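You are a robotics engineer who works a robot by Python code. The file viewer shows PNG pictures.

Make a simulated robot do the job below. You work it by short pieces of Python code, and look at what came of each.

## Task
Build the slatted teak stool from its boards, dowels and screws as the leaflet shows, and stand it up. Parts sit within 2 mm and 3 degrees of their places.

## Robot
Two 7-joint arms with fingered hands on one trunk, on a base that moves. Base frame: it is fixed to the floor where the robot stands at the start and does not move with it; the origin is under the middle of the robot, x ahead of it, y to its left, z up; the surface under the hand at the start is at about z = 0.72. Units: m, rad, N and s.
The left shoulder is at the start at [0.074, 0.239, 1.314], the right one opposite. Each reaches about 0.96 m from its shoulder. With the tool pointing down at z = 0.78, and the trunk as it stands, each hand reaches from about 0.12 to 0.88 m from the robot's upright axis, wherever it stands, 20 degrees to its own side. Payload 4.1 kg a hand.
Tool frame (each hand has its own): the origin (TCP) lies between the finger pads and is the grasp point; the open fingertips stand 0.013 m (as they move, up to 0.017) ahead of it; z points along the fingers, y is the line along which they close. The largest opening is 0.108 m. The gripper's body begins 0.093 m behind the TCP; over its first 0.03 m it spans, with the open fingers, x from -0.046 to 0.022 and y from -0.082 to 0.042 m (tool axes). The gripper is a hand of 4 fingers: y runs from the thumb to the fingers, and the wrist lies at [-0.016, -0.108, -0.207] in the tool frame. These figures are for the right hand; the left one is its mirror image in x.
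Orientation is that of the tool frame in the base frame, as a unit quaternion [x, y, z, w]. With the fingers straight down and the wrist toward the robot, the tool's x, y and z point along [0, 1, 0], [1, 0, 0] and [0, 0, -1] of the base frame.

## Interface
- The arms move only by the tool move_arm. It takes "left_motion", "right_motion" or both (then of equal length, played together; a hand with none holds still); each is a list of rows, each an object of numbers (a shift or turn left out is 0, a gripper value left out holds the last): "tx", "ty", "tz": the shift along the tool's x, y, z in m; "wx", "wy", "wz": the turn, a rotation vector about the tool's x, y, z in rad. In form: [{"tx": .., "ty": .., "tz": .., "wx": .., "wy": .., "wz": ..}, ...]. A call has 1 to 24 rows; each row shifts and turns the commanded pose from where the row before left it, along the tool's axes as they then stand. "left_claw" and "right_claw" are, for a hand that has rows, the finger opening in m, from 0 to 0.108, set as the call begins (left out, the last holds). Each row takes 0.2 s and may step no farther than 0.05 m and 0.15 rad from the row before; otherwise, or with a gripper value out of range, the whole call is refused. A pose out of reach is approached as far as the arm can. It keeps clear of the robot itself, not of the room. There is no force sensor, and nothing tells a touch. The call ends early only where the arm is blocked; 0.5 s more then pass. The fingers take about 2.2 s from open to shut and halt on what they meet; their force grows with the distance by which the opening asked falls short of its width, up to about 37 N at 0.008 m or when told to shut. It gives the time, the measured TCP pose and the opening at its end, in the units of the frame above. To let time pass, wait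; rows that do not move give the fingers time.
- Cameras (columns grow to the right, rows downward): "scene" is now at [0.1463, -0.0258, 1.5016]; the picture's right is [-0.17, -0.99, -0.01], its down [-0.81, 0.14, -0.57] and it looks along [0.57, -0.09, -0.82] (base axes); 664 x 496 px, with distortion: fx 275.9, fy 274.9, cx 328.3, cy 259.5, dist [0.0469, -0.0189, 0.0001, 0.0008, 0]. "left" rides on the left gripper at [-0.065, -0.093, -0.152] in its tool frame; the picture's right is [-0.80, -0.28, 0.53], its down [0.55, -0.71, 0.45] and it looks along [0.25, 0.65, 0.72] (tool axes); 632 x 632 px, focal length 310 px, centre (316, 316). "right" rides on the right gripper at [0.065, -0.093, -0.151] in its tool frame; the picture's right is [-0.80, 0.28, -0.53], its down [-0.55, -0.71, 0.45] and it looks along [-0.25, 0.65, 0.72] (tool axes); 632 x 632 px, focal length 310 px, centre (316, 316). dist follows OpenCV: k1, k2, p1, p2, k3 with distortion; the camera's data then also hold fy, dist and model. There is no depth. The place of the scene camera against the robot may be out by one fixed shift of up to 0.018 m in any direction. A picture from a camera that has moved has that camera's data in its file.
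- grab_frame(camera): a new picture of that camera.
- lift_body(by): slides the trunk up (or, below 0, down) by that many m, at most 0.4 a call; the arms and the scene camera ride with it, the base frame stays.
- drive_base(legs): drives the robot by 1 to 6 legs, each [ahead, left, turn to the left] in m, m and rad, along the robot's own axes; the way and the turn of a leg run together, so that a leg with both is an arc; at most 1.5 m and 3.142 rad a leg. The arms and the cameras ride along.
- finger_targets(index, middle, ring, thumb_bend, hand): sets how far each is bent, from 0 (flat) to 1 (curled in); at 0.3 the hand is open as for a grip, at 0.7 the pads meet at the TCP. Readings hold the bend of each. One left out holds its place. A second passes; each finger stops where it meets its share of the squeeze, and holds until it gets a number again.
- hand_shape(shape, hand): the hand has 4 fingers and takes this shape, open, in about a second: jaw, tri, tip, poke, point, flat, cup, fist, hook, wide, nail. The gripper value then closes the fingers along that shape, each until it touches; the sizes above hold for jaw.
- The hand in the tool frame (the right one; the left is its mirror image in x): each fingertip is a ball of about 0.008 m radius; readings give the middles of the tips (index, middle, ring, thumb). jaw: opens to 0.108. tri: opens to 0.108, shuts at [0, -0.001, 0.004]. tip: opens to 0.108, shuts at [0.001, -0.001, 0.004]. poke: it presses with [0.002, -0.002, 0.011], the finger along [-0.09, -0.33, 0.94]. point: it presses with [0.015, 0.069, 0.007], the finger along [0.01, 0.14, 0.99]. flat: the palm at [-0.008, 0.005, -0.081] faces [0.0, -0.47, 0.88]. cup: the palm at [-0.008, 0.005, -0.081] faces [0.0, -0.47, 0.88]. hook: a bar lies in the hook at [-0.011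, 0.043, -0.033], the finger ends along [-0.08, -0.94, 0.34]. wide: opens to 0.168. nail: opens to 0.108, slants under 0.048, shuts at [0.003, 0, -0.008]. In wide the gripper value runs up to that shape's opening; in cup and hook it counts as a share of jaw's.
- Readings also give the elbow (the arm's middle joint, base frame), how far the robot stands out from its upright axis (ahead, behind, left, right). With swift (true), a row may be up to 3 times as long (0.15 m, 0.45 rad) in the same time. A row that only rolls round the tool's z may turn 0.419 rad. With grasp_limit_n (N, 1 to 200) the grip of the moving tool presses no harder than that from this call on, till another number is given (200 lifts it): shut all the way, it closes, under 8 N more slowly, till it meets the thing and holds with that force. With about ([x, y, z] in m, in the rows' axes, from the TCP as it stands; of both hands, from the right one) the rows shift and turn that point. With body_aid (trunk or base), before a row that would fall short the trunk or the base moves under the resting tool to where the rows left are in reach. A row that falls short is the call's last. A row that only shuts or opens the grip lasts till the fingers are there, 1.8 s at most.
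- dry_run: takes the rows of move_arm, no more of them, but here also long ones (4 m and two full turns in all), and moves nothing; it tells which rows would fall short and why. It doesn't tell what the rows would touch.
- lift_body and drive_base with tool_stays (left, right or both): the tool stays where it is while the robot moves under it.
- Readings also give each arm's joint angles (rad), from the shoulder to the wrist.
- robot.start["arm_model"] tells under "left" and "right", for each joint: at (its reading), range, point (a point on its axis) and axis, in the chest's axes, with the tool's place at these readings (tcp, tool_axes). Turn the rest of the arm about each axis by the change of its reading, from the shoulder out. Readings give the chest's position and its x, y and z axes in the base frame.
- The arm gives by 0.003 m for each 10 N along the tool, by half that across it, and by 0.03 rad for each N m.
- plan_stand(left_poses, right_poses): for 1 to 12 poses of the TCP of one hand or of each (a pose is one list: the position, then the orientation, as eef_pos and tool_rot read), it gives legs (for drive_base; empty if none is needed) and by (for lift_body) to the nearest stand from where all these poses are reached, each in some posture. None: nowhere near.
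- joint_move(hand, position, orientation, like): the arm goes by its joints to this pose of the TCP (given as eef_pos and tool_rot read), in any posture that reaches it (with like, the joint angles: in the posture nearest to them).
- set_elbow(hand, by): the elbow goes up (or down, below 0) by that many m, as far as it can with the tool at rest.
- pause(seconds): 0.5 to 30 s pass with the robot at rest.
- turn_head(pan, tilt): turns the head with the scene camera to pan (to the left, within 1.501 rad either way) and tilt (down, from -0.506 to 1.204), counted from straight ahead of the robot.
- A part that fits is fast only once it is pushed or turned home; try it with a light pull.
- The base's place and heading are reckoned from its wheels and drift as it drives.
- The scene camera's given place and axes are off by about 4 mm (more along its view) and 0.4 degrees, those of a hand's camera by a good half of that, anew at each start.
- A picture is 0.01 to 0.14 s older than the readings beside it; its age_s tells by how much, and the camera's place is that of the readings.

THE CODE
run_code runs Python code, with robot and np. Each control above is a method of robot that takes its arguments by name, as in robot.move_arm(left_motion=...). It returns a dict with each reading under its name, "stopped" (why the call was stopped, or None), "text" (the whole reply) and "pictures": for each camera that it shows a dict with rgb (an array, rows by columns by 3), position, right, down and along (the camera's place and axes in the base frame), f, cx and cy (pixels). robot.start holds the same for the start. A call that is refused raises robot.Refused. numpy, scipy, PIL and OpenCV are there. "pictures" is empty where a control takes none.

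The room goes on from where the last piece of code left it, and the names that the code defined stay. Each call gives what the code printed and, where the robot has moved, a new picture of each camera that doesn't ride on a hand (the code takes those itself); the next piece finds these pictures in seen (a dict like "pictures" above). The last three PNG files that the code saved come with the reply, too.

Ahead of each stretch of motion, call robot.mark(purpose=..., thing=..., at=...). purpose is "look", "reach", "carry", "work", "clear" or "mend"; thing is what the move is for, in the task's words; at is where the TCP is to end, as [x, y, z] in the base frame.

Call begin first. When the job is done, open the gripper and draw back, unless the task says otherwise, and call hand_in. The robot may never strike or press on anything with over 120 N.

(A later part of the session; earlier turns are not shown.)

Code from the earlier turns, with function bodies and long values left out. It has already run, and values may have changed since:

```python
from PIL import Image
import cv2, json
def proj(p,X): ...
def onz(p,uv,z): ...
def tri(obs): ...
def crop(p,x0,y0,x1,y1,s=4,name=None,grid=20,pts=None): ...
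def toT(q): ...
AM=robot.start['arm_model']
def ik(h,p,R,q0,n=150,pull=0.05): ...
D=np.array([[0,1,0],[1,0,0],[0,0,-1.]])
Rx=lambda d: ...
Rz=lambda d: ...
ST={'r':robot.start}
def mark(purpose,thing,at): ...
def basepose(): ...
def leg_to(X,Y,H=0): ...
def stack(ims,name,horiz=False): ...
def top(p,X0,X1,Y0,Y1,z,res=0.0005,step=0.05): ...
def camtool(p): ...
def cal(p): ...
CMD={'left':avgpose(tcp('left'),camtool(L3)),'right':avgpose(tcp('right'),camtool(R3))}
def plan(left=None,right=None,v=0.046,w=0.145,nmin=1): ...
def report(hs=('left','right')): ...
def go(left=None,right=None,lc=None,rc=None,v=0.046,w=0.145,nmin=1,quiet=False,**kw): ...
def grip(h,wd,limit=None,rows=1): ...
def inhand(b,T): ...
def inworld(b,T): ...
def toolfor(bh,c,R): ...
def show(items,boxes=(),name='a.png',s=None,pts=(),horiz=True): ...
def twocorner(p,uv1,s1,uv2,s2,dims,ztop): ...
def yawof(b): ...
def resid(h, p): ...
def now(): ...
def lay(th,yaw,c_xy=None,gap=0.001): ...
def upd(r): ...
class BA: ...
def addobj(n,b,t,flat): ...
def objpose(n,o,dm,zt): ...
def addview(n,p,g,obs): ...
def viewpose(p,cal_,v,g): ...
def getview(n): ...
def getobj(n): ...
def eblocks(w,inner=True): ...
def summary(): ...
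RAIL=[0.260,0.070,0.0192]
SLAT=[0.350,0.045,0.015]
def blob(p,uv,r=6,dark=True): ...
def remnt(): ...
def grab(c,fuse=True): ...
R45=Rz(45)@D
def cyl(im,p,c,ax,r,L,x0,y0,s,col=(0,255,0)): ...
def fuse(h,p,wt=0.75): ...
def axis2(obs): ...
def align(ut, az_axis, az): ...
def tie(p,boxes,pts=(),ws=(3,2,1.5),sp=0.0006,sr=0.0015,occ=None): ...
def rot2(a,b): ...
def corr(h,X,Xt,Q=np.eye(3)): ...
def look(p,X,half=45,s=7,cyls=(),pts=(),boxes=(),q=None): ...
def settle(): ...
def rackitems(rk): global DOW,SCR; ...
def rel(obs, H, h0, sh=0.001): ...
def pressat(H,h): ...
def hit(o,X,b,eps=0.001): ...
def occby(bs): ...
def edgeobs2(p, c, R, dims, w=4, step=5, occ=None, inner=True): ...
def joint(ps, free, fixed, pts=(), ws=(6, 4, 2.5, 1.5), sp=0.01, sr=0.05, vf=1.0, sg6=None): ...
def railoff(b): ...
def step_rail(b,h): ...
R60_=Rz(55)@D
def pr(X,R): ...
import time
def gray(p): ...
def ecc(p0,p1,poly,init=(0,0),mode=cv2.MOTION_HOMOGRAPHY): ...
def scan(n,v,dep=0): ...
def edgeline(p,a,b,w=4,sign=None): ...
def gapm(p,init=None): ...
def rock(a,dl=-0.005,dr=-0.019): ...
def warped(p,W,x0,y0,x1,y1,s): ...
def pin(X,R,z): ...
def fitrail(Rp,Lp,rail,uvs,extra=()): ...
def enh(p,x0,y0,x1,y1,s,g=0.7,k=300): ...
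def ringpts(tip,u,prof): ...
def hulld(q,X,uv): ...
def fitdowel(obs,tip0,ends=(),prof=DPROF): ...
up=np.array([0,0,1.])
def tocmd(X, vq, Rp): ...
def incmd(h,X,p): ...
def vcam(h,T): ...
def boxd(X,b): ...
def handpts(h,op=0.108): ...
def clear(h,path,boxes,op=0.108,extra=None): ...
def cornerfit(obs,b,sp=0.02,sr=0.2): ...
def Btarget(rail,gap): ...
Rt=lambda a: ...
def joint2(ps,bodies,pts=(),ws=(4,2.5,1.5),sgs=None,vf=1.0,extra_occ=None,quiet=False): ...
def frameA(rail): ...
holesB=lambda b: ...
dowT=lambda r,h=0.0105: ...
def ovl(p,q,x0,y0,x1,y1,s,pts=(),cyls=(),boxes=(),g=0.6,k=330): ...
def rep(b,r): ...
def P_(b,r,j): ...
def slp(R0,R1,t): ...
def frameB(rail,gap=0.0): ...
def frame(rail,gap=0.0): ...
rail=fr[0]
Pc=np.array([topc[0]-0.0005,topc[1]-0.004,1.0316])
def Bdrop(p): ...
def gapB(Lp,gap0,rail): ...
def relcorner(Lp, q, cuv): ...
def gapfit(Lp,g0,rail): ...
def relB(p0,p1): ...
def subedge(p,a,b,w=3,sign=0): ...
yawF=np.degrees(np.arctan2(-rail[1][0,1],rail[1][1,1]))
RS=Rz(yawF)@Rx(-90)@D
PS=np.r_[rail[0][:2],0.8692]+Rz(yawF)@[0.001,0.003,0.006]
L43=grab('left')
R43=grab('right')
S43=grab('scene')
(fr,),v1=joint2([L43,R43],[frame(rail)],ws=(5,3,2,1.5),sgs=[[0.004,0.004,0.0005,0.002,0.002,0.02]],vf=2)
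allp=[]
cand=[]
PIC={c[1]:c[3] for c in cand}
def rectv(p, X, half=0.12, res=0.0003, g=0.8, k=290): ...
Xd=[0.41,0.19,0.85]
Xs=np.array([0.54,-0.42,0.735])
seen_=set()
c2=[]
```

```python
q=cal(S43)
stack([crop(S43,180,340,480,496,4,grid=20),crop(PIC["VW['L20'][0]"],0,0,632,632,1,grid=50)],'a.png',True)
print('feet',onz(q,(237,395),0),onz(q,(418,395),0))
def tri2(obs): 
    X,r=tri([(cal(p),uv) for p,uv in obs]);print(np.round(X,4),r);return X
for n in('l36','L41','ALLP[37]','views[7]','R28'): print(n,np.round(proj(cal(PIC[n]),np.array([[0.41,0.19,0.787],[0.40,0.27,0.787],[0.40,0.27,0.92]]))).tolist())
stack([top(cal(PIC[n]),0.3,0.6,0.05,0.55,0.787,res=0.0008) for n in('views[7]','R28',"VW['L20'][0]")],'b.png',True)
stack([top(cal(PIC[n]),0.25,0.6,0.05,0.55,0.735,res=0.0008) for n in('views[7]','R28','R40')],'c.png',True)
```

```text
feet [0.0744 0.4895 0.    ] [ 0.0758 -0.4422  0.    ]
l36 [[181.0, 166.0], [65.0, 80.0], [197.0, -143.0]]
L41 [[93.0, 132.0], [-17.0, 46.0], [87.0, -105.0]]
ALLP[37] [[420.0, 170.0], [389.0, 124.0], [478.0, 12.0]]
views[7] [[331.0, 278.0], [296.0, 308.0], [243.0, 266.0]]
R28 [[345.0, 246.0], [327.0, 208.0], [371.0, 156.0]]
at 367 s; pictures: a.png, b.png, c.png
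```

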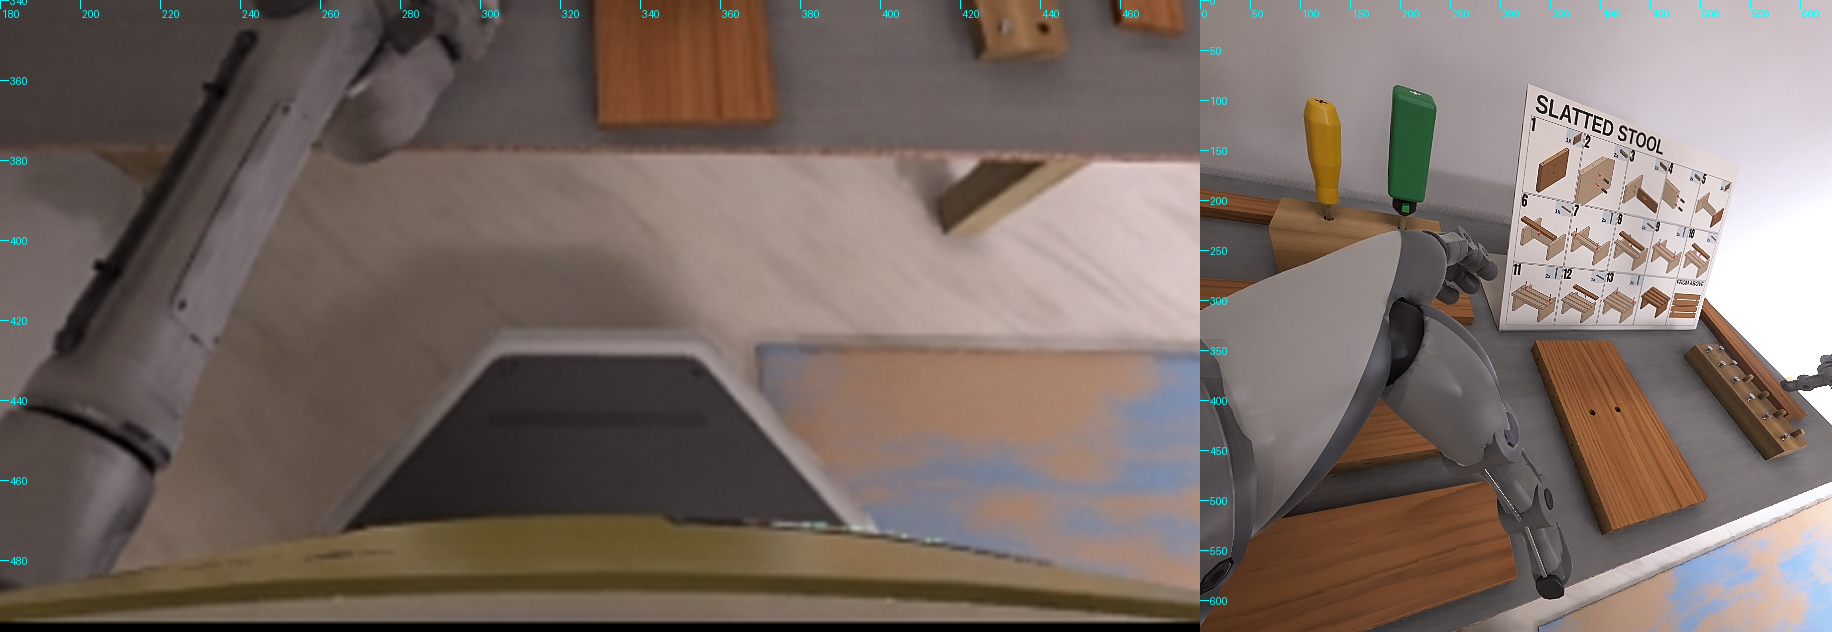

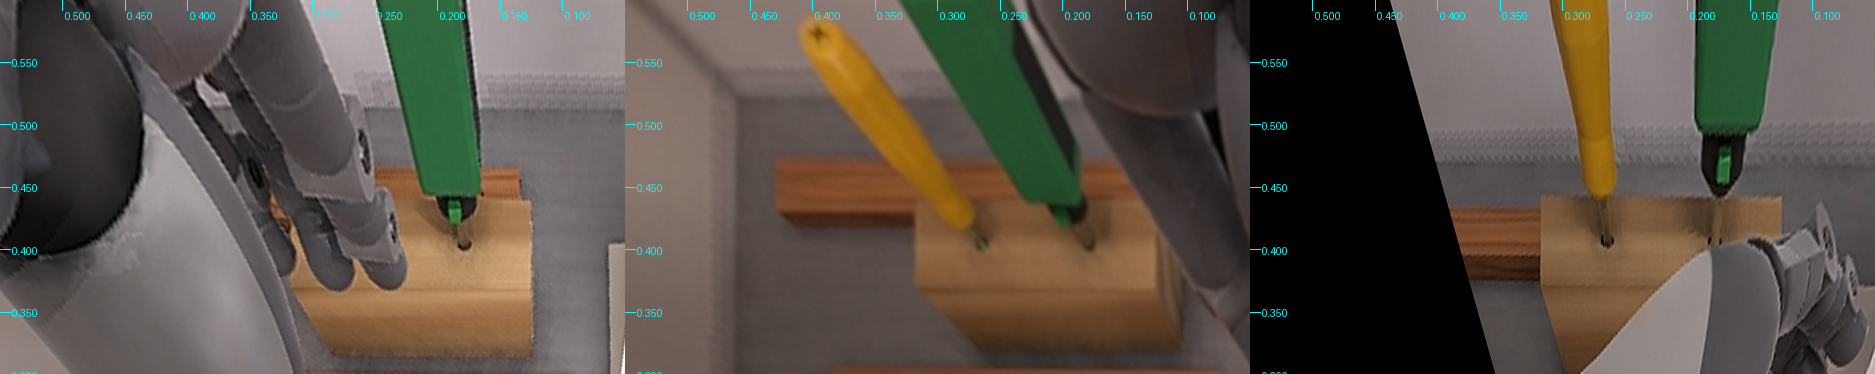

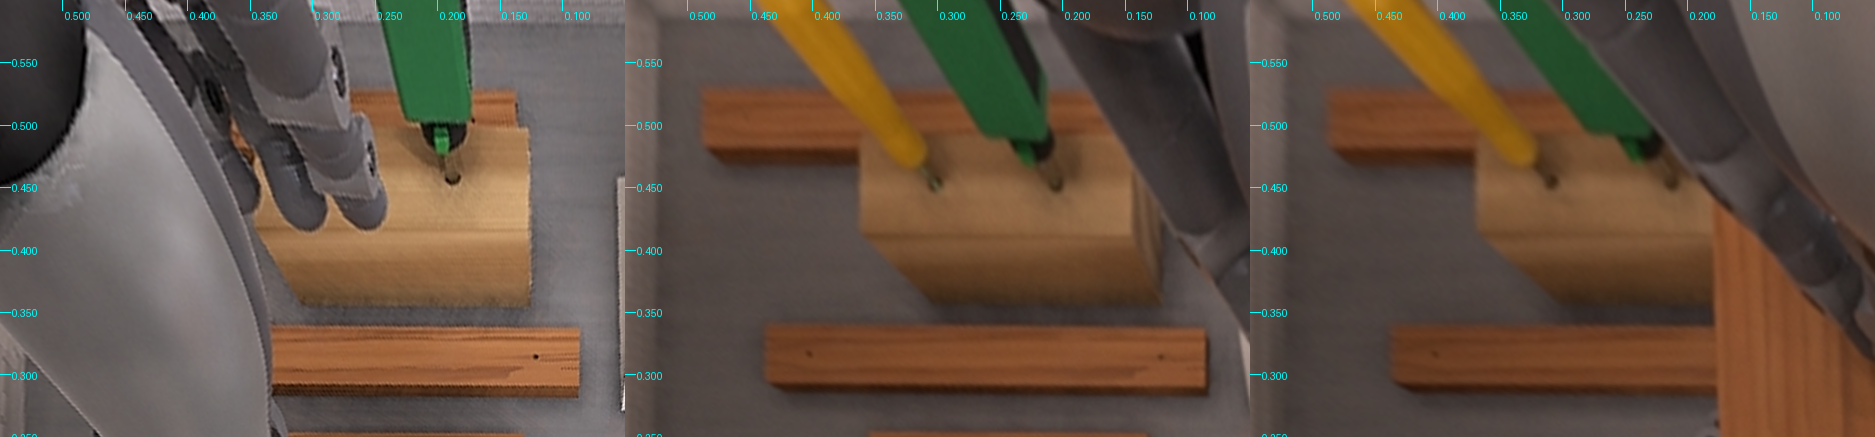

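```python
X0,Y0=0.135,-0.02
RG=Rz(-90)@Rx(90)@D   # left hand level, fingers forward, tool x up
print(RG)
def T_(h,nm,p,R,st,lf):
    c=np.array([st[0]+0.0124,st[1]-0.0099,1.3182+lf]);rg=np.array(AM[h]['range'])
    q0=QL if h=='left' else QR;best=None
    for q_ in q0:
        q,ep,er,pts=ik(h,np.array(p)-c,R,np.array(q_));mg=np.minimum(q-rg[:,0],rg[:,1]-q);sc=mg.min()-30*ep-3*er
        if best is None or sc>best[0]: best=(sc,q,ep,er,mg,pts)
    sc,q,ep,er,mg,pts=best
    print('  %-12s %-5s'%(nm,h),np.round(q,1),'err %.3f %.2f'%(ep,er),'mg %.2f j%d'%(mg.min(),mg.argmin()+1),'elb',np.round(pts[3]+c,2))
QL=[[-0.0,0.22,-0.48,1.38,-0.2,-0.69,0.66],[0.18,0.28,-1.24,1.15,-2.1,-0.8,1.0]];QR=[[0.1,0.86,-0.79,1.62,0.94,-0.48,-0.31],[0.3,0.3,-0.8,1.8,0.1,-0.9,0.6]]
for st,lf in(((-0.30,0.0),0.0),((-0.30,0.03),0.1)):
    print(st,lf)
    for x in(X0-0.0875,X0+0.0875):
        T_('left','drive L',(x,Y0+0.14,1.01),Rz(-20)@RG,st,lf);T_('left','drive R',(x,Y0-0.14,1.01),Rz(-45)@RG,st,lf)
        T_('right','screw L',(x,Y0+0.14,0.9),Rz(60)@D,st,lf);T_('right','screw R',(x,Y0-0.14,0.9),R45,st,lf);T_('right','slat',(x,Y0,0.86),D,st,lf)
    T_('left','driver',(0.40,0.178,0.89),RG,st,lf);T_('right','rack',(0.23,-0.32,0.76),R45,st,lf);T_('right','rfront',(0.26,-0.44,0.729),Rz(82)@D,st,lf)
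    T_('left','slat1',(X0-0.0875,Y0+0.04,0.86),D,st,lf);T_('left','frame',(X0,Y0,0.8),D,st,lf)
for st,lf in(((-0.30,0.05),-0.15),((-0.24,0.08),-0.1),((-0.24,0.08),0.0)):
    print(st,lf);T_('left','lback',(0.505,0.36,0.729),Rx(-6)@D,st,lf);T_('left','lback up',(0.505,0.36,1.0),Rx(-6)@D,st,lf);T_('right','s2',(0.292,0.25,0.729),D,st,lf)
for st,lf in(((-0.26,-0.1),-0.15),((-0.22,-0.18),-0.1),((-0.22,-0.18),-0.2)):
    print(st,lf);T_('right','rback',(0.535,-0.41,0.729),Rx(30)@D,st,lf);T_('right','rback2',(0.535,-0.47,0.729),D,st,lf);T_('right','rback3',(0.535,-0.6,0.735),Rx(30)@D,st,lf)
```

```text
[[ 0.  0.  1.]
 [ 0. -1.  0.]
 [ 1.  0. -0.]]
(-0.3, 0.0) 0.0
  drive L      left  [-0.6  0.5 -0.3  2.2 -1.2  0.6 -0.2] err 0.000 0.00 mg 0.30 j4 elb [-0.42  0.41  1.02]
  drive R      left  [ 0.1  0.4 -0.9  2.  -1.6  0.4  0.4] err 0.000 0.00 mg 0.55 j4 elb [-0.18  0.34  0.95]
  screw L      right [ 0.4  0.2 -1.3  2.2  0.2 -1.5  0.5] err 0.000 0.00 mg 0.33 j4 elb [-0.06 -0.28  0.97]
  screw R      right [ 0.1  1.  -1.1  2.5  0.2 -1.1  0.6] err 0.022 0.05 mg 0.02 j4 elb [-0.17 -0.55  1.1 ]
  slat         right [-0.3  0.  -1.   2.1 -0.6 -1.5  0.7] err 0.000 0.00 mg 0.37 j4 elb [-0.31 -0.22  0.94]
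  drive L      left  [-0.1  0.6 -0.4  1.9 -1.1  0.5  0. ] err 0.000 0.00 mg 0.60 j4 elb [-0.23  0.44  0.98]
  drive R      left  [ 1.2  0.6 -1.8  1.6 -1.9 -0.6  1.6] err 0.000 0.00 mg 0.80 j3 elb [0.14 0.34 1.21]
  screw L      right [ 0.8  0.3 -1.2  1.8  0.6 -1.1  0.5] err 0.000 0.00 mg 0.68 j4 elb [ 0.06 -0.3   1.06]
  screw R      right [ 0.4  0.8 -0.8  2.2  0.6 -1.1  0.3] err 0.000 0.00 mg 0.35 j4 elb [-0.08 -0.49  1.06]
  slat         right [ 0.2  0.1 -0.8  1.9 -0.3 -1.5  0.9] err 0.000 0.00 mg 0.48 j6 elb [-0.12 -0.25  0.95]
  driver       left  [ 0.8  0.8 -1.5  1.2 -1.9 -0.7  1.5] err 0.000 0.00 mg 1.01 j5 elb [0.03 0.47 1.13]
  rack         right [ 0.2  0.9 -0.7  1.8  1.  -0.7 -0.2] err 0.000 0.00 mg 0.75 j4 elb [-0.13 -0.53  1.08]
  rfront       right [ 0.5  0.8 -0.7  1.   1.8 -1.1 -1.6] err 0.000 0.00 mg 0.86 j6 elb [-0.03 -0.5   1.1 ]
  slat1        left  [-0.3  0.  -1.   2.2 -0.7 -1.5  0.7] err 0.000 0.00 mg 0.36 j4 elb [-0.32  0.21  0.94]
  frame        left  [ 0.   0.  -0.9  1.8 -0.5 -1.4  0.9] err 0.000 0.00 mg 0.44 j2 elb [-0.21  0.22  0.93]
(-0.3, 0.03) 0.1
  drive L      left  [-0.6  0.4 -0.4  1.9 -1.1  0.7 -0.5] err 0.000 0.00 mg 0.57 j1 elb [-0.43  0.37  1.09]
  drive R      left  [ 0.7  0.4 -1.7  1.7 -1.9 -0.5  1.1] err 0.000 0.00 mg 0.82 j2 elb [0.04 0.37 1.15]
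  screw L      right [ 0.1  0.2 -1.2  2.   0.1 -1.2  0.2] err 0.000 0.00 mg 0.51 j4 elb [-0.15 -0.27  1.04]
  screw R      right [-0.1  0.9 -1.   2.3  0.2 -0.8  0.5] err 0.000 0.00 mg 0.24 j4 elb [-0.23 -0.5   1.17]
  slat         right [-0.2  0.2 -1.   1.9 -0.6 -1.3  1. ] err 0.000 0.00 mg 0.56 j4 elb [-0.3  -0.27  1.04]
  drive L      left  [ 0.7  0.9 -1.6  1.7 -2.  -0.7  1.4] err 0.000 0.00 mg 0.84 j4 elb [-0.    0.54  1.24]
  drive R      left  [ 1.1  0.3 -1.9  1.3 -2.  -0.7  1.7] err 0.000 0.00 mg 0.70 j3 elb [0.13 0.31 1.25]
  screw L      right [ 0.6  0.3 -1.2  1.7  0.5 -0.9  0.3] err 0.000 0.00 mg 0.71 j2 elb [ 0.01 -0.28  1.12]
  screw R      right [ 0.2  0.7 -0.8  1.9  0.6 -0.9  0.1] err 0.000 0.00 mg 0.57 j4 elb [-0.12 -0.44  1.13]
  slat         right [ 0.2  0.2 -0.9  1.7 -0.3 -1.2  1. ] err 0.000 0.00 mg 0.59 j2 elb [-0.14 -0.26  1.05]
  driver       left  [ 0.7  0.6 -1.6  0.8 -1.9 -0.9  1.7] err 0.000 0.00 mg 0.79 j4 elb [0.04 0.42 1.17]
  rack         right [ 0.3  0.8 -0.9  1.4  1.2 -0.5 -0.5] err 0.000 0.00 mg 1.09 j4 elb [-0.11 -0.47  1.16]
  rfront       right [ 0.6  0.6 -0.4  0.5  1.6 -1.2 -2. ] err 0.036 0.01 mg 0.49 j4 elb [ 0.   -0.39  1.16]
  slat1        left  [-0.2  0.1 -1.   1.8 -0.7 -1.3  1. ] err 0.000 0.00 mg 0.49 j2 elb [-0.3   0.27  1.03]
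  frame        left  [ 0.   0.  -1.   1.5 -0.5 -1.2  1.2] err 0.000 0.00 mg 0.42 j2 elb [-0.19  0.25  1.03]
(-0.3, 0.05) -0.15
  lback        left  [ 0.8  0.6 -0.7  1.1  0.7 -0.9  0.6] err 0.000 0.00 mg 1.01 j2 elb [0.06 0.45 0.96]
  lback up     left  [ 1.   0.8 -0.5  1.4  0.9 -1.4  0.6] err 0.000 0.00 mg 0.62 j6 elb [0.1  0.49 1.07]
  s2           right [ 0.9 -0.1 -1.2  1.2  0.1 -1.5  1.4] err 0.000 0.00 mg 0.28 j2 elb [ 0.05 -0.08  0.92]
(-0.24, 0.08) -0.1
  lback        left  [ 0.6  0.6 -0.7  1.3  0.5 -0.9  0.7] err 0.000 0.00 mg 0.99 j2 elb [0.07 0.49 0.96]
  lback up     left  [ 0.8  0.8 -0.5  1.7  0.8 -1.4  0.8] err 0.000 0.00 mg 0.59 j6 elb [0.12 0.54 1.07]
  s2           right [ 0.6 -0.1 -1.2  1.4 -0.1 -1.5  1.4] err 0.000 0.00 mg 0.29 j2 elb [ 0.05 -0.07  0.9 ]
(-0.24, 0.08) 0.0
  lback        left  [ 0.6  0.5 -0.9  1.   0.5 -0.6  0.7] err 0.000 0.00 mg 0.92 j2 elb [0.08 0.46 1.05]
  lback up     left  [ 0.7  0.7 -0.5  1.6  0.6 -1.3  0.7] err 0.000 0.00 mg 0.71 j6 elb [0.09 0.52 1.1 ]
  s2           right [ 0.5 -0.2 -1.2  1.  -0.2 -1.2  1.5] err 0.000 0.00 mg 0.25 j2 elb [ 0.03 -0.06  1.  ]
(-0.26, -0.1) -0.15
  rback        right [ 0.7  0.6 -0.6  1.   1.3 -0.8  0.3] err 0.000 0.00 mg 1.00 j4 elb [ 0.09 -0.52  0.96]
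  rback2       right [ 0.7  0.6 -0.6  1.1  0.6 -0.9  0.4] err 0.000 0.00 mg 1.02 j2 elb [ 0.09 -0.52  0.95]
  rback3       right [ 0.8  0.7 -0.3  0.6  1.6 -1.  -0.3] err 0.036 0.01 mg 0.54 j4 elb [ 0.11 -0.55  1.01]
(-0.22, -0.18) -0.1
  rback        right [ 0.6  0.5 -0.6  1.2  1.  -0.7  0.5] err 0.000 0.00 mg 0.94 j2 elb [ 0.09 -0.58  0.96]
  rback2       right [ 0.6  0.5 -0.6  1.3  0.4 -1.   0.6] err 0.000 0.00 mg 0.91 j2 elb [ 0.1  -0.57  0.95]
  rback3       right [ 0.7  0.7 -0.5  0.8  1.5 -0.8 -0.2] err 0.000 0.00 mg 0.77 j4 elb [ 0.11 -0.63  1.02]
(-0.22, -0.18) -0.2
  rback        right [ 0.6  0.6 -0.5  1.5  0.9 -0.9  0.7] err 0.000 0.00 mg 1.03 j2 elb [ 0.09 -0.61  0.88]
  rback2       right [ 0.7  0.6 -0.6  1.5  0.5 -1.2  0.7] err 0.000 0.00 mg 0.84 j6 elb [ 0.11 -0.6   0.89]
  rback3       right [ 0.7  0.9 -0.5  1.2  1.5 -0.9  0.2] err 0.000 0.00 mg 1.12 j4 elb [ 0.09 -0.68  0.95]
at 367 s; pictures: none, as the robot has not moved
```

```python
rail=fr[0]
p,R=CMD['left']
grip('left',0.0,limit=200);time.sleep(0.5)
mark('carry','frame: stand it upright',[0.14,-0.03,0.798])
go(left=[(p+[0,0,0.022],R)],v=0.007)
settle();L44=grab('left');R44=grab('right');print(ST['r']['left_fingertips'])
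r_=(rail[0]+[0,0,0.02],rail[1],RAIL)
(fr,),v1=joint2([L44,R44],[frame(r_)],ws=(7,5,3,2,1.5),sgs=[[0.004]*3+[0.03]*3],vf=2);print(fr[0])
Fh=inhand(fr[0],camtool(L44));print(Fh)
stack([ovl(L44,v1[0],0,0,632,632,1.3,boxes=fr,g=1,k=255),ovl(R44,v1[1],0,0,400,400,2,boxes=fr,g=1,k=255)],'a.png',True)
```

```text
left grip 0.0123 bend [0.65, 0.65, 0.65, 0.64] tips [[-0.0097, 0.0136, 0.0042], [0.0114, 0.0149, 0.0043], [0.027, 0.0148, 0.0006], [-0.0005, -0.0153, 0.0029]]
rows 5 t 372.8
left tcp [ 0.1247 -0.0393  0.8973] off(mm) [-0.1  0.5 -1.2] rot(mrad) [4. 2. 1.] grip 0.0107 q [-0.1   0.14 -0.4   1.54  1.97 -0.55 -0.35]
[[-0.0097, 0.0136, 0.0042], [0.0095, 0.0138, 0.0034], [0.0266, 0.0135, 0.0007], [-0.0004, -0.0162, 0.0032]]
body 0 shift [-1.3  0.1  1.3] turn [ 2.01  0.63 -0.13]
[(0, 0, 186, 0.25), (0, 1, 60, 0.15), (0, 2, 146, 0.31), (1, 0, 50, 0.36), (1, 1, 110, 0.14), (1, 2, 201, 0.18)] []
(array([ 0.122 , -0.0422,  0.8911]), array([[ 0.011 , -0.0341, -0.9994],
       [-0.0356,  0.9988, -0.0345],
       [ 0.9993,  0.036 ,  0.0098]]), [0.26, 0.07, 0.0192])
(array([ 0.0067, -0.0031,  0.0023]), array([[-0.9993, -0.037 , -0.0074],
       [ 0.0073,  0.0024, -1.    ],
       [ 0.037 , -0.9993, -0.0022]]), [0.26, 0.07, 0.0192])
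at 375 s; pictures: scene, a.png
```

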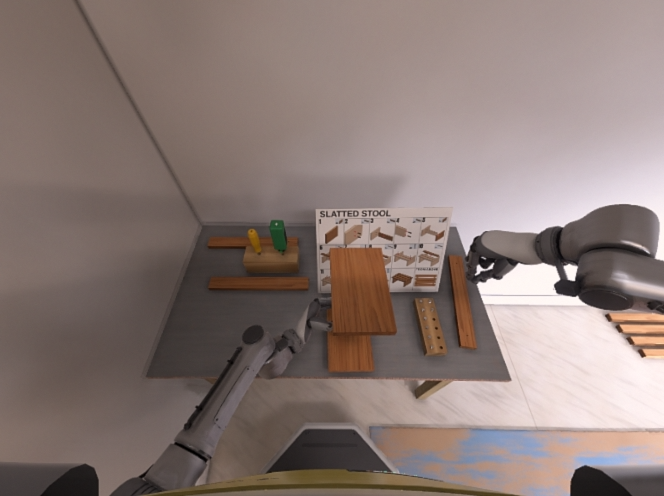

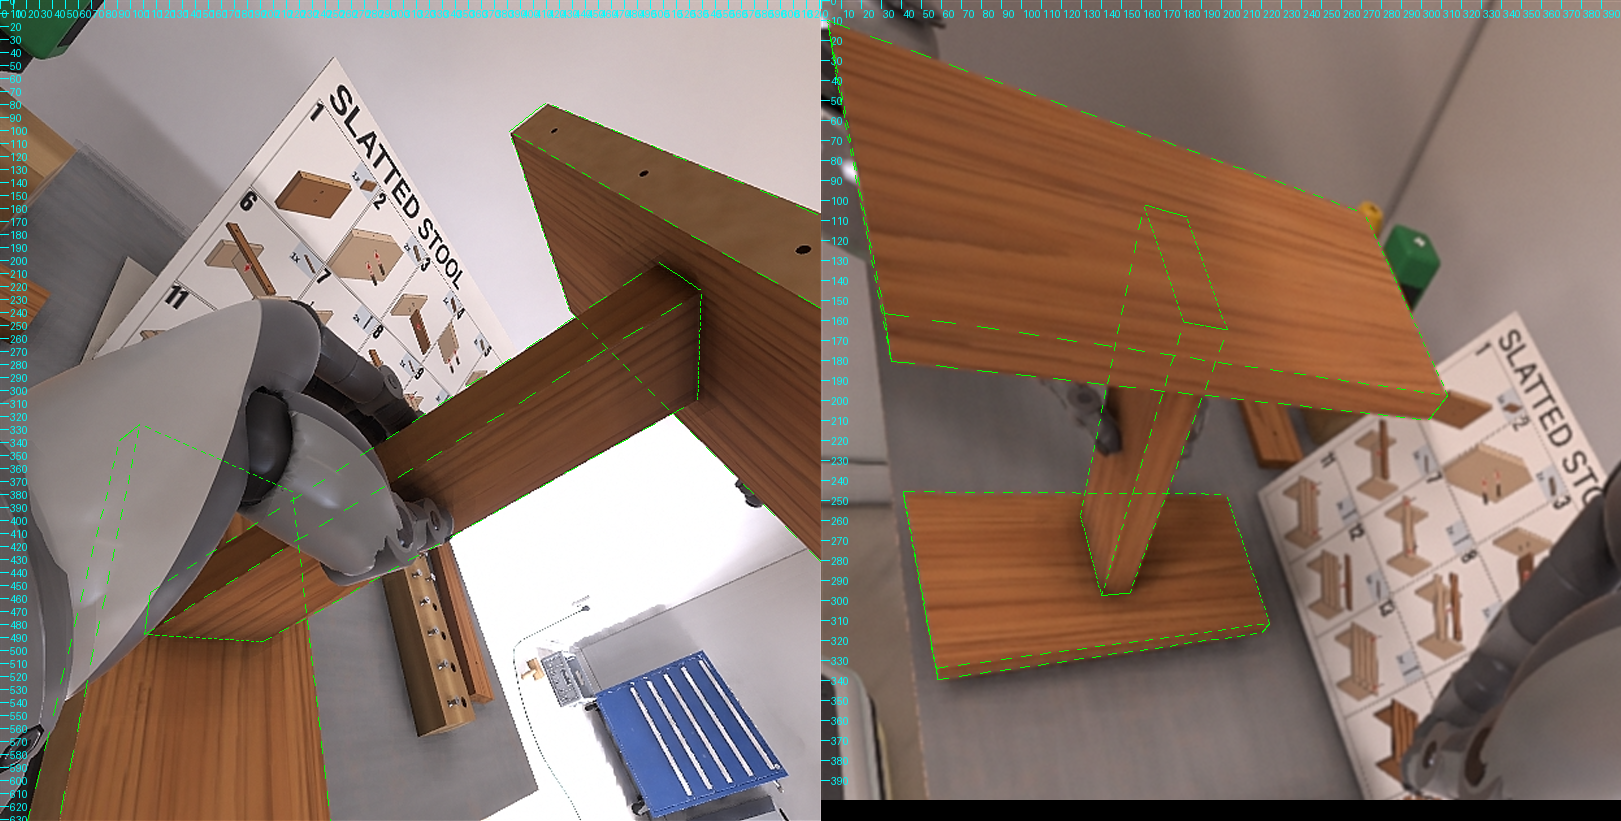

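```python
fuse('left',L44,0.5)
RU=np.array([[0,0,-1.],[-1,0,0],[0,1,0]]);cU=np.array([0.14,-0.03,0.795])
R0_=fr[0][1]
path=[toolfor(Fh,c,slp(R0_,RU,t)) for t,c in((0.12,[0.125,-0.04,0.908]),(0.35,[0.13,-0.036,0.91]),(0.65,[0.135,-0.032,0.885]),(0.9,[0.139,-0.03,0.838]),(1,[0.14,-0.03,0.812]))]
cors=np.array([b[0]+b[1]@(np.array(s)*np.array(b[2])/2) for b in frame(Fh) for s in itertools.product((-1,1),repeat=3)]) if 'itertools' in globals() else None
import itertools
cors=np.array([b[0]+b[1]@(np.array(s)*np.array(b[2])/2) for b in frame(Fh) for s in itertools.product((-1,1),repeat=3)])
ps,rs,n=plan(left=path,w=0.11);lo=[(p+cors@R.T)[:,2].min()-0.72 for p,R in ps['left']];print(n,np.round(lo,3))
if min(lo)>0.008:
    go(left=path,w=0.11)
    settle();L45=grab('left');R45p=grab('right');print(ST['r']['left_fingertips'])
    (fr,),v1=joint2([L45,R45p],[frame(inworld(Fh,camtool(L45)))],ws=(9,6,4,2.5,1.5),sgs=[[0.004]*3+[0.05]*3],vf=2);print(fr[0])
    stack([ovl(L45,v1[0],0,0,632,632,1.3,boxes=fr,g=1,k=255),ovl(R45p,v1[1],0,100,400,500,2,boxes=fr,g=1,k=255)],'a.png',True)
```

```text
16 [0.022 0.026 0.024 0.022 0.023 0.025 0.025 0.024 0.023 0.024 0.024 0.023 0.022 0.02  0.018 0.017]
rows 16 t 380.6
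left tcp [ 0.1434 -0.0379  0.8152] off(mm) [ 0.4 -1.3  0.6] rot(mrad) [-6. -4. -3.] grip 0.0093 q [ 0.17  0.07 -1.03  1.49 -0.41 -1.18  1.21]
[[-0.011, 0.0126, 0.0036], [0.0091, 0.0143, 0.0052], [0.026, 0.0144, -0.0006], [-0.0004, -0.0162, 0.0032]]
body 0 shift [-0.  -0.9 -0.3] turn [-2.43  0.1  -0.78]
[(0, 0, 224, 0.24), (0, 1, 71, 0.27), (0, 2, 135, 0.37), (1, 0, 45, 0.25), (1, 1, 48, 0.28), (1, 2, 130, 0.36)] []
(array([ 0.1408, -0.0312,  0.8114]), array([[-0.0172, -0.0015, -0.9999],
       [-0.9989,  0.0432,  0.0171],
       [ 0.0432,  0.9991, -0.0022]]), [0.26, 0.07, 0.0192])
at 382 s; pictures: scene, a.png
```

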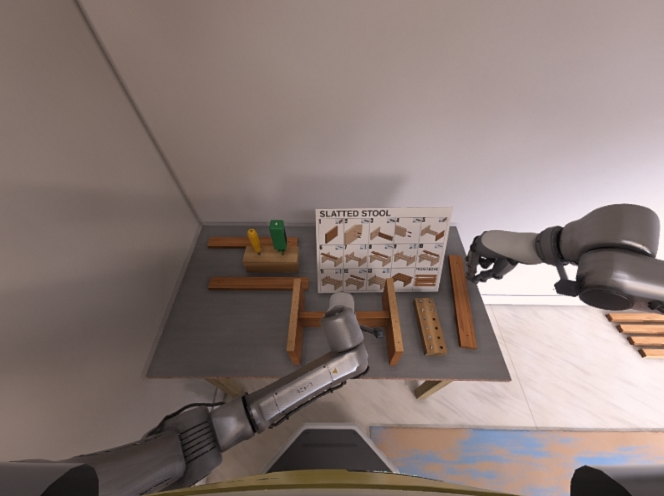

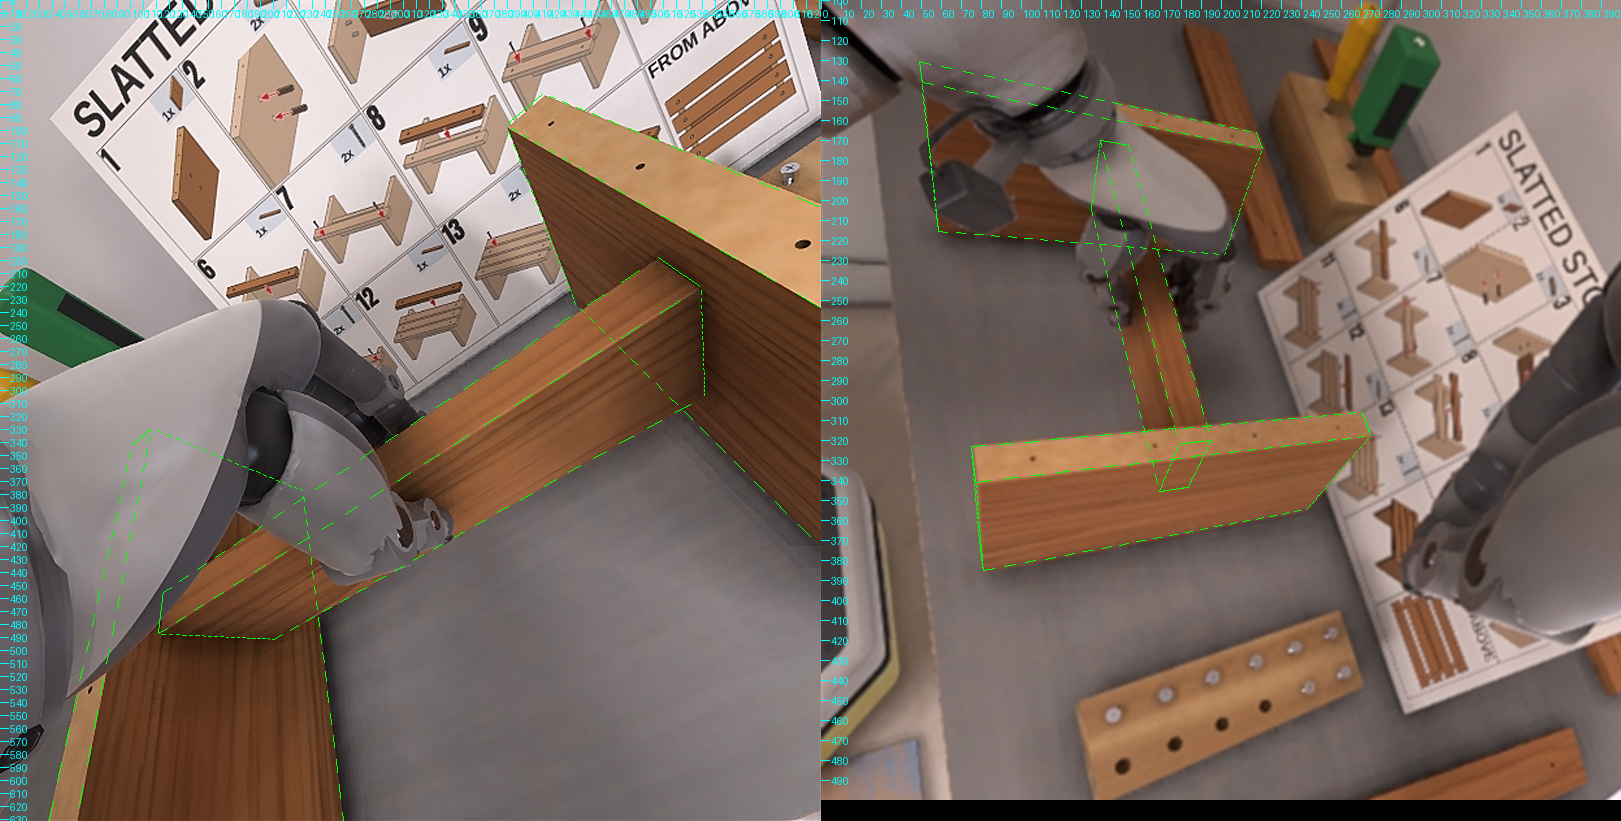

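```python
fuse('left',L45,0.5)
Q=RU@fr[0][1].T
P1=corr('left',fr[0][0],[0.14,-0.03,0.803],Q);P2=corr('left',fr[0][0],[0.14,-0.03,0.7935],Q)
go(left=[P1,P2],nmin=7)
mark('clear','frame',P2[0]+[0,0,0.13])
go(left=[P2],lc=0.062,nmin=4,quiet=True)
print(ST['r']['left_grip_width'])
go(left=[(P2[0]+[0,0,0.06],D),(P2[0]+[0.01,0.03,0.15],D)],nmin=5)
settle();L46=grab('left');R46=grab('right');S46=grab('scene');fuse('left',L46,0.6)
(fr,),v1=joint2([L46,R46],[frame((np.array([0.14,-0.03,0.795]),RU,RAIL))],ws=(6,4,2.5,1.5),sgs=[[0.004,0.004,0.0005,0.002,0.002,0.03]],vf=2);print(fr[0])
stack([ovl(L46,v1[0],0,0,632,632,1.3,boxes=fr,g=1,k=255),ovl(R46,v1[1],0,100,400,500,2,boxes=fr,g=1,k=255)],'a.png',True)
for st,lf in(((-0.334,0.017),-0.2),((-0.30,-0.02),-0.2),((-0.27,-0.02),-0.12),((-0.24,-0.02),-0.05)):
    print(st,lf);T_('left','lback',(0.505,0.355,0.729),Rx(-6)@D,st,lf);T_('left','lback up',(0.5,0.355,1.0),Rx(-6)@D,st,lf);T_('left','slat1',(0.0525,0.01,0.86),D,st,lf)
```

```text
rows 7 t 386.3
left tcp [ 0.143  -0.0363  0.7976] off(mm) [ 0.3 -0.6  1.3] rot(mrad) [ 4.  2. -2.] grip 0.0096 q [ 0.18  0.05 -1.04  1.41 -0.44 -1.18  1.23]
0.0611
rows 5 t 391.1
left tcp [ 0.1516 -0.0064  0.9447] off(mm) [-1.1 -0.8 -1.6] rot(mrad) [ 1. -2. -0.] grip 0.0607 q [ 0.27  0.15 -1.01  1.88 -0.27 -1.58  1.07]
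body 0 shift [-0.8  1.  -0. ] turn [ 0.04 -0.09  2.14]
[(0, 0, 172, 0.13), (0, 1, 96, 0.34), (0, 2, 111, 0.23), (1, 0, 81, 0.14), (1, 1, 104, 0.33), (1, 2, 126, 0.28)] []
(array([ 0.1392, -0.029 ,  0.795 ]), array([[ 0.0374, -0.0016, -0.9993],
       [-0.9993, -0.0007, -0.0374],
       [-0.0007,  1.    , -0.0017]]), [0.26, 0.07, 0.0192])
(-0.334, 0.017) -0.2
  lback        left  [ 0.9  0.6 -0.7  1.   0.9 -0.9  0.4] err 0.000 0.00 mg 0.96 j4 elb [0.06 0.42 0.95]
  lback up     left  [ 1.2  0.8 -0.6  1.2  1.  -1.4  0.5] err 0.000 0.00 mg 0.63 j6 elb [0.08 0.45 1.07]
  slat1        left  [ 0.1 -0.4 -0.9  2.3 -0.8 -2.   0.3] err 0.019 0.07 mg 0.02 j2 elb [-0.22  0.09  0.77]
(-0.3, -0.02) -0.2
  lback        left  [ 0.8  0.8 -0.8  1.2  0.9 -0.9  0.5] err 0.000 0.00 mg 1.12 j6 elb [0.06 0.43 0.95]
  lback up     left  [ 1.1  0.9 -0.6  1.4  1.1 -1.4  0.5] err 0.000 0.00 mg 0.65 j6 elb [0.08 0.46 1.07]
  slat1        left  [-0.  -0.4 -0.9  2.4 -0.9 -2.   0.1] err 0.017 0.08 mg 0.02 j2 elb [-0.22  0.05  0.77]
(-0.27, -0.02) -0.12
  lback        left  [ 0.7  0.8 -0.9  1.2  0.8 -0.7  0.6] err 0.000 0.00 mg 1.13 j4 elb [0.07 0.44 1.01]
  lback up     left  [ 0.9  1.  -0.6  1.5  1.  -1.3  0.6] err 0.000 0.00 mg 0.73 j6 elb [0.08 0.48 1.1 ]
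  slat1        left  [-0.3 -0.2 -1.   2.4 -0.8 -1.8  0.3] err 0.000 0.00 mg 0.11 j4 elb [-0.29  0.09  0.84]
(-0.24, -0.02) -0.05
  lback        left  [ 0.7  0.8 -1.   1.1  0.8 -0.6  0.7] err 0.000 0.00 mg 1.07 j4 elb [0.08 0.44 1.06]
  lback up     left  [ 0.7  1.  -0.6  1.6  0.9 -1.2  0.6] err 0.000 0.00 mg 0.81 j6 elb [0.07 0.49 1.13]
  slat1        left  [-0.4 -0.  -1.1  2.3 -0.8 -1.6  0.6] err 0.000 0.00 mg 0.18 j4 elb [-0.31  0.17  0.91]
at 393 s; pictures: scene, a.png
```

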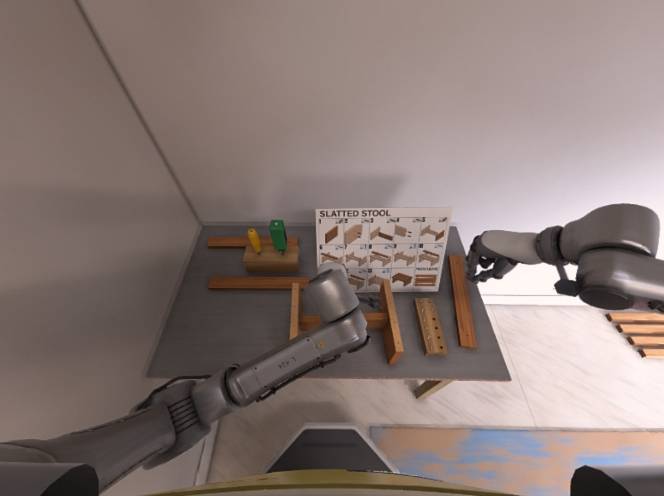

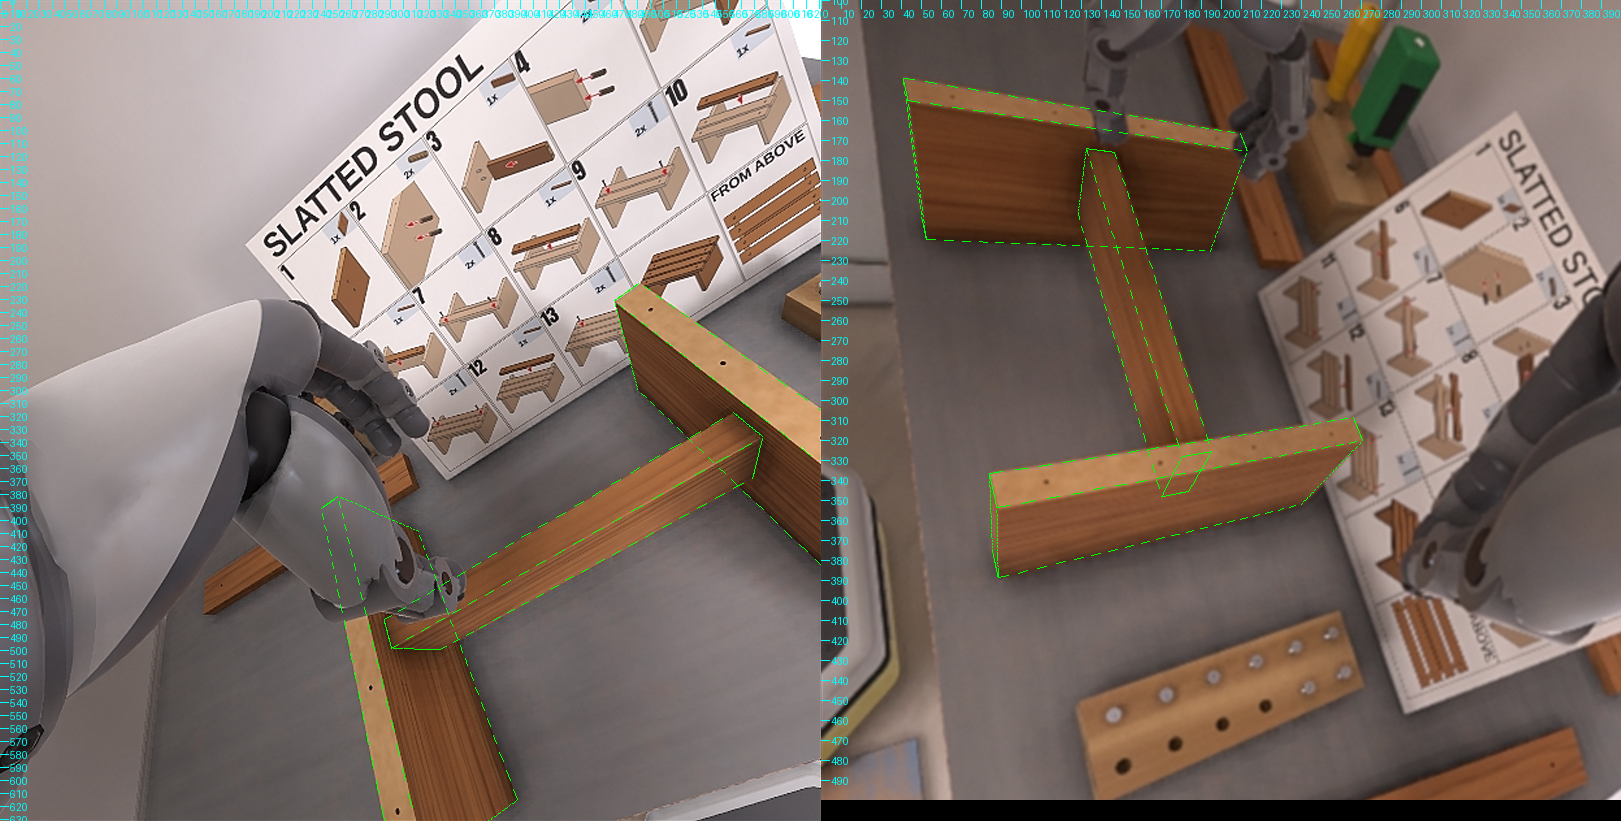

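```python
FR=fr[0]
RT=Rx(-8)@D
for st,lf in(((-0.21,-0.05),0.0),((-0.21,-0.05),0.03),((-0.23,-0.05),0.0)):
    print(st,lf);T_('left','lback',(0.505,0.365,0.729),RT,st,lf);T_('left','lback up',(0.48,0.365,1.0),RT,st,lf);T_('left','slat1',(0.0525,0.03,0.86),RT,st,lf)
for st,lf in(((-0.32,-0.05),0.0),((-0.335,-0.05),0.03)):
    print(st,lf);T_('left','slat1',(0.0525,0.03,0.86),RT,st,lf);T_('right','screwR',(0.0525,-0.17,0.9),R45,st,lf);T_('left','driveL',(0.0525,0.11,1.01),Rz(-20)@RG,st,lf);T_('left','driver',(0.40,0.178,0.89),RG,st,lf);T_('right','rfront',(0.26,-0.44,0.729),Rz(82)@D,st,lf)
sl=(np.array([0.505,0.311,0.7275]),Rz(90),SLAT)
((sl,),),v=joint2([R46,PIC['R28'],PIC['R40']],[[sl]],ws=(4,2.5,1.5),sgs=[[0.004,0.004,0.0003,0.001,0.001,0.03]],vf=2,extra_occ=[(np.array([0.405,0.22,0.7535]),np.eye(3),[0.072,0.196,0.069])]);print(sl,SLAT)
```

```text
(-0.21, -0.05) 0.0
  lback        left  [ 0.8  0.8 -1.4  1.   0.9 -0.2  0.9] err 0.000 0.00 mg 0.96 j4 elb [0.12 0.42 1.13]
  lback up     left  [ 0.5  0.9 -0.3  1.7  0.9 -1.2  0.5] err 0.000 0.00 mg 0.80 j4 elb [0.04 0.47 1.13]
  slat1        left  [-0.5  0.3 -1.   2.4 -0.6 -1.3  0.8] err 0.000 0.00 mg 0.12 j4 elb [-0.31  0.27  0.98]
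(-0.21, -0.05) 0.03
  lback        left  [ 0.8  0.8 -1.7  0.8  0.9 -0.   1.1] err 0.000 0.00 mg 0.79 j4 elb [0.14 0.39 1.15]
  lback up     left  [ 0.5  0.9 -0.3  1.7  0.8 -1.1  0.5] err 0.000 0.00 mg 0.84 j4 elb [0.04 0.47 1.14]
  slat1        left  [-0.5  0.4 -1.   2.3 -0.6 -1.2  0.9] err 0.000 0.00 mg 0.20 j4 elb [-0.31  0.28  1.01]
(-0.23, -0.05) 0.0
  lback        left  [ 0.8  0.8 -1.6  0.9  1.2 -0.2  0.7] err 0.000 0.00 mg 0.86 j4 elb [0.12 0.4  1.14]
  lback up     left  [ 0.6  1.1 -0.6  1.7  1.  -1.   0.6] err 0.000 0.00 mg 0.86 j4 elb [0.04 0.5  1.18]
  slat1        left  [-0.5  0.3 -1.   2.4 -0.6 -1.3  0.8] err 0.000 0.00 mg 0.13 j4 elb [-0.32  0.26  0.97]
(-0.32, -0.05) 0.0
  slat1        left  [-0.3  0.2 -0.8  2.3 -0.4 -1.4  0.7] err 0.000 0.00 mg 0.23 j4 elb [-0.33  0.23  0.94]
  screwR       right [ 0.2  0.8 -1.   2.5  0.2 -1.2  0.6] err 0.000 0.00 mg 0.03 j4 elb [-0.17 -0.55  1.05]
  driveL       left  [-0.5  0.5 -0.2  2.2 -1.1  0.7 -0.1] err 0.000 0.00 mg 0.35 j4 elb [-0.43  0.37  1.02]
  driver       left  [ 0.8  0.9 -1.6  1.1 -1.9 -0.8  1.7] err 0.000 0.00 mg 0.95 j5 elb [0.02 0.43 1.15]
  rfront       right [ 0.5  0.8 -0.8  1.1  1.8 -1.1 -1.5] err 0.000 0.00 mg 0.93 j6 elb [-0.04 -0.54  1.1 ]
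(-0.335, -0.05) 0.03
  slat1        left  [-0.2  0.2 -0.8  2.2 -0.3 -1.3  0.8] err 0.000 0.00 mg 0.32 j4 elb [-0.33  0.24  0.97]
  screwR       right [ 0.2  0.8 -1.   2.4  0.2 -1.1  0.5] err 0.000 0.00 mg 0.13 j4 elb [-0.19 -0.55  1.07]
  driveL       left  [-0.5  0.5 -0.2  2.1 -1.1  0.7 -0.2] err 0.000 0.00 mg 0.45 j4 elb [-0.43  0.35  1.03]
  driver       left  [ 0.8  0.8 -1.6  1.  -1.9 -0.8  1.8] err 0.000 0.00 mg 0.93 j4 elb [0.01 0.4  1.16]
  rfront       right [ 0.6  0.7 -0.7  0.8  1.7 -1.2 -1.6] err 0.000 0.00 mg 0.79 j4 elb [-0.03 -0.49  1.11]
body 0 shift [-2.1  0.3  0. ] turn [ 0.   -0.01 -0.09]
[(0, 0, 16, 0.13), (1, 0, 35, 0.14), (2, 0, 23, 0.15)] []
(array([0.5029, 0.3113, 0.7275]), array([[ 0.0015, -1.    , -0.0002],
       [ 1.    ,  0.0015, -0.0001],
       [ 0.0001, -0.0002,  1.    ]]), [0.35, 0.045, 0.015]) [0.35, 0.045, 0.015]
at 393 s; pictures: none, as the robot has not moved
```

```python
def drive(X,Y,H=0):
    b0=basepose();r=upd(robot.drive_base(legs=[leg_to(X,Y,H)]));b1=basepose()
    Q=Rz(np.degrees(b1[2]-b0[2]))
    for h in CMD: CMD[h]=(np.r_[b1[:2],0]+Q@(CMD[h][0]-np.r_[b0[:2],0]),Q@CMD[h][1])
    print('base',np.round(b1,4),r.get('stopped'));report();return r
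def lift(by):
    z0=ST['r']['chest position'][2];r=upd(robot.lift_body(by=by));z1=r['chest position'][2]
    for h in CMD: CMD[h]=(CMD[h][0]+[0,0,by],CMD[h][1])
    print('chest',z0,z1,r.get('stopped'));report();return r
def elb(): print('elbows',np.round(toT(ST['r']['left_elbow']),3),np.round(toT(ST['r']['right_elbow']),3))
mark('reach','slat 1',[0.503,0.365,0.729])
drive(-0.215,-0.05)
go(left=[(np.array([0.29,0.12,1.02]),slp(D,RT,0.4)),(np.array([0.38,0.31,1.03]),RT),(np.array([0.497,0.365,0.99]),RT)]);elb()
lift(-0.09);elb()
settle();L47=grab('left');R47=grab('right');S47=grab('scene')
show([(L47,(0,0,632,632),1.3),(S47,(150,150,450,420),3)],boxes=[sl],name='a.png')
```

```text
base [-0.2137 -0.058  -0.0133] None
left tcp [ 0.2712 -0.0735  0.9464] off(mm) [-0.6 14.5  1.1] rot(mrad) [-1.  1.  8.] grip 0.0607 q [ 0.29  0.11 -1.03  1.84 -0.29 -1.6   1.08]
right tcp [ 0.249  -0.368   1.0723] off(mm) [ 3.6 14.2  2.8] rot(mrad) [-6. -1.  8.] grip 0.0001 q [ 0.28  1.52 -0.8   2.34  0.98 -0.57  0.28]
rows 15 t 399.7
left tcp [0.4922 0.382  0.9953] off(mm) [-4.8 17.   5.3] rot(mrad) [0. 0. 3.] grip 0.0607 q [ 0.44  0.79 -0.37  1.52  0.74 -1.03  0.43]
elbows [0.042 0.43  1.18 ] [-0.078 -0.675  1.386]
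chest 1.4156 1.3279 None
left tcp [0.4921 0.3808 0.9044] off(mm) [-4.9 15.8  4.4] rot(mrad) [ 1. -4.  8.] grip 0.0607 q [ 0.44  0.79 -0.37  1.52  0.74 -1.03  0.43]
right tcp [ 0.2497 -0.3682  0.9846] off(mm) [ 4.3 14.   5.1] rot(mrad) [-7. -8.  6.] grip 0.0001 q [ 0.26  1.52 -0.79  2.34  0.97 -0.57  0.28]
elbows [0.042 0.431 1.093] [-0.078 -0.672  1.296]
at 404 s; pictures: scene, a.png
```

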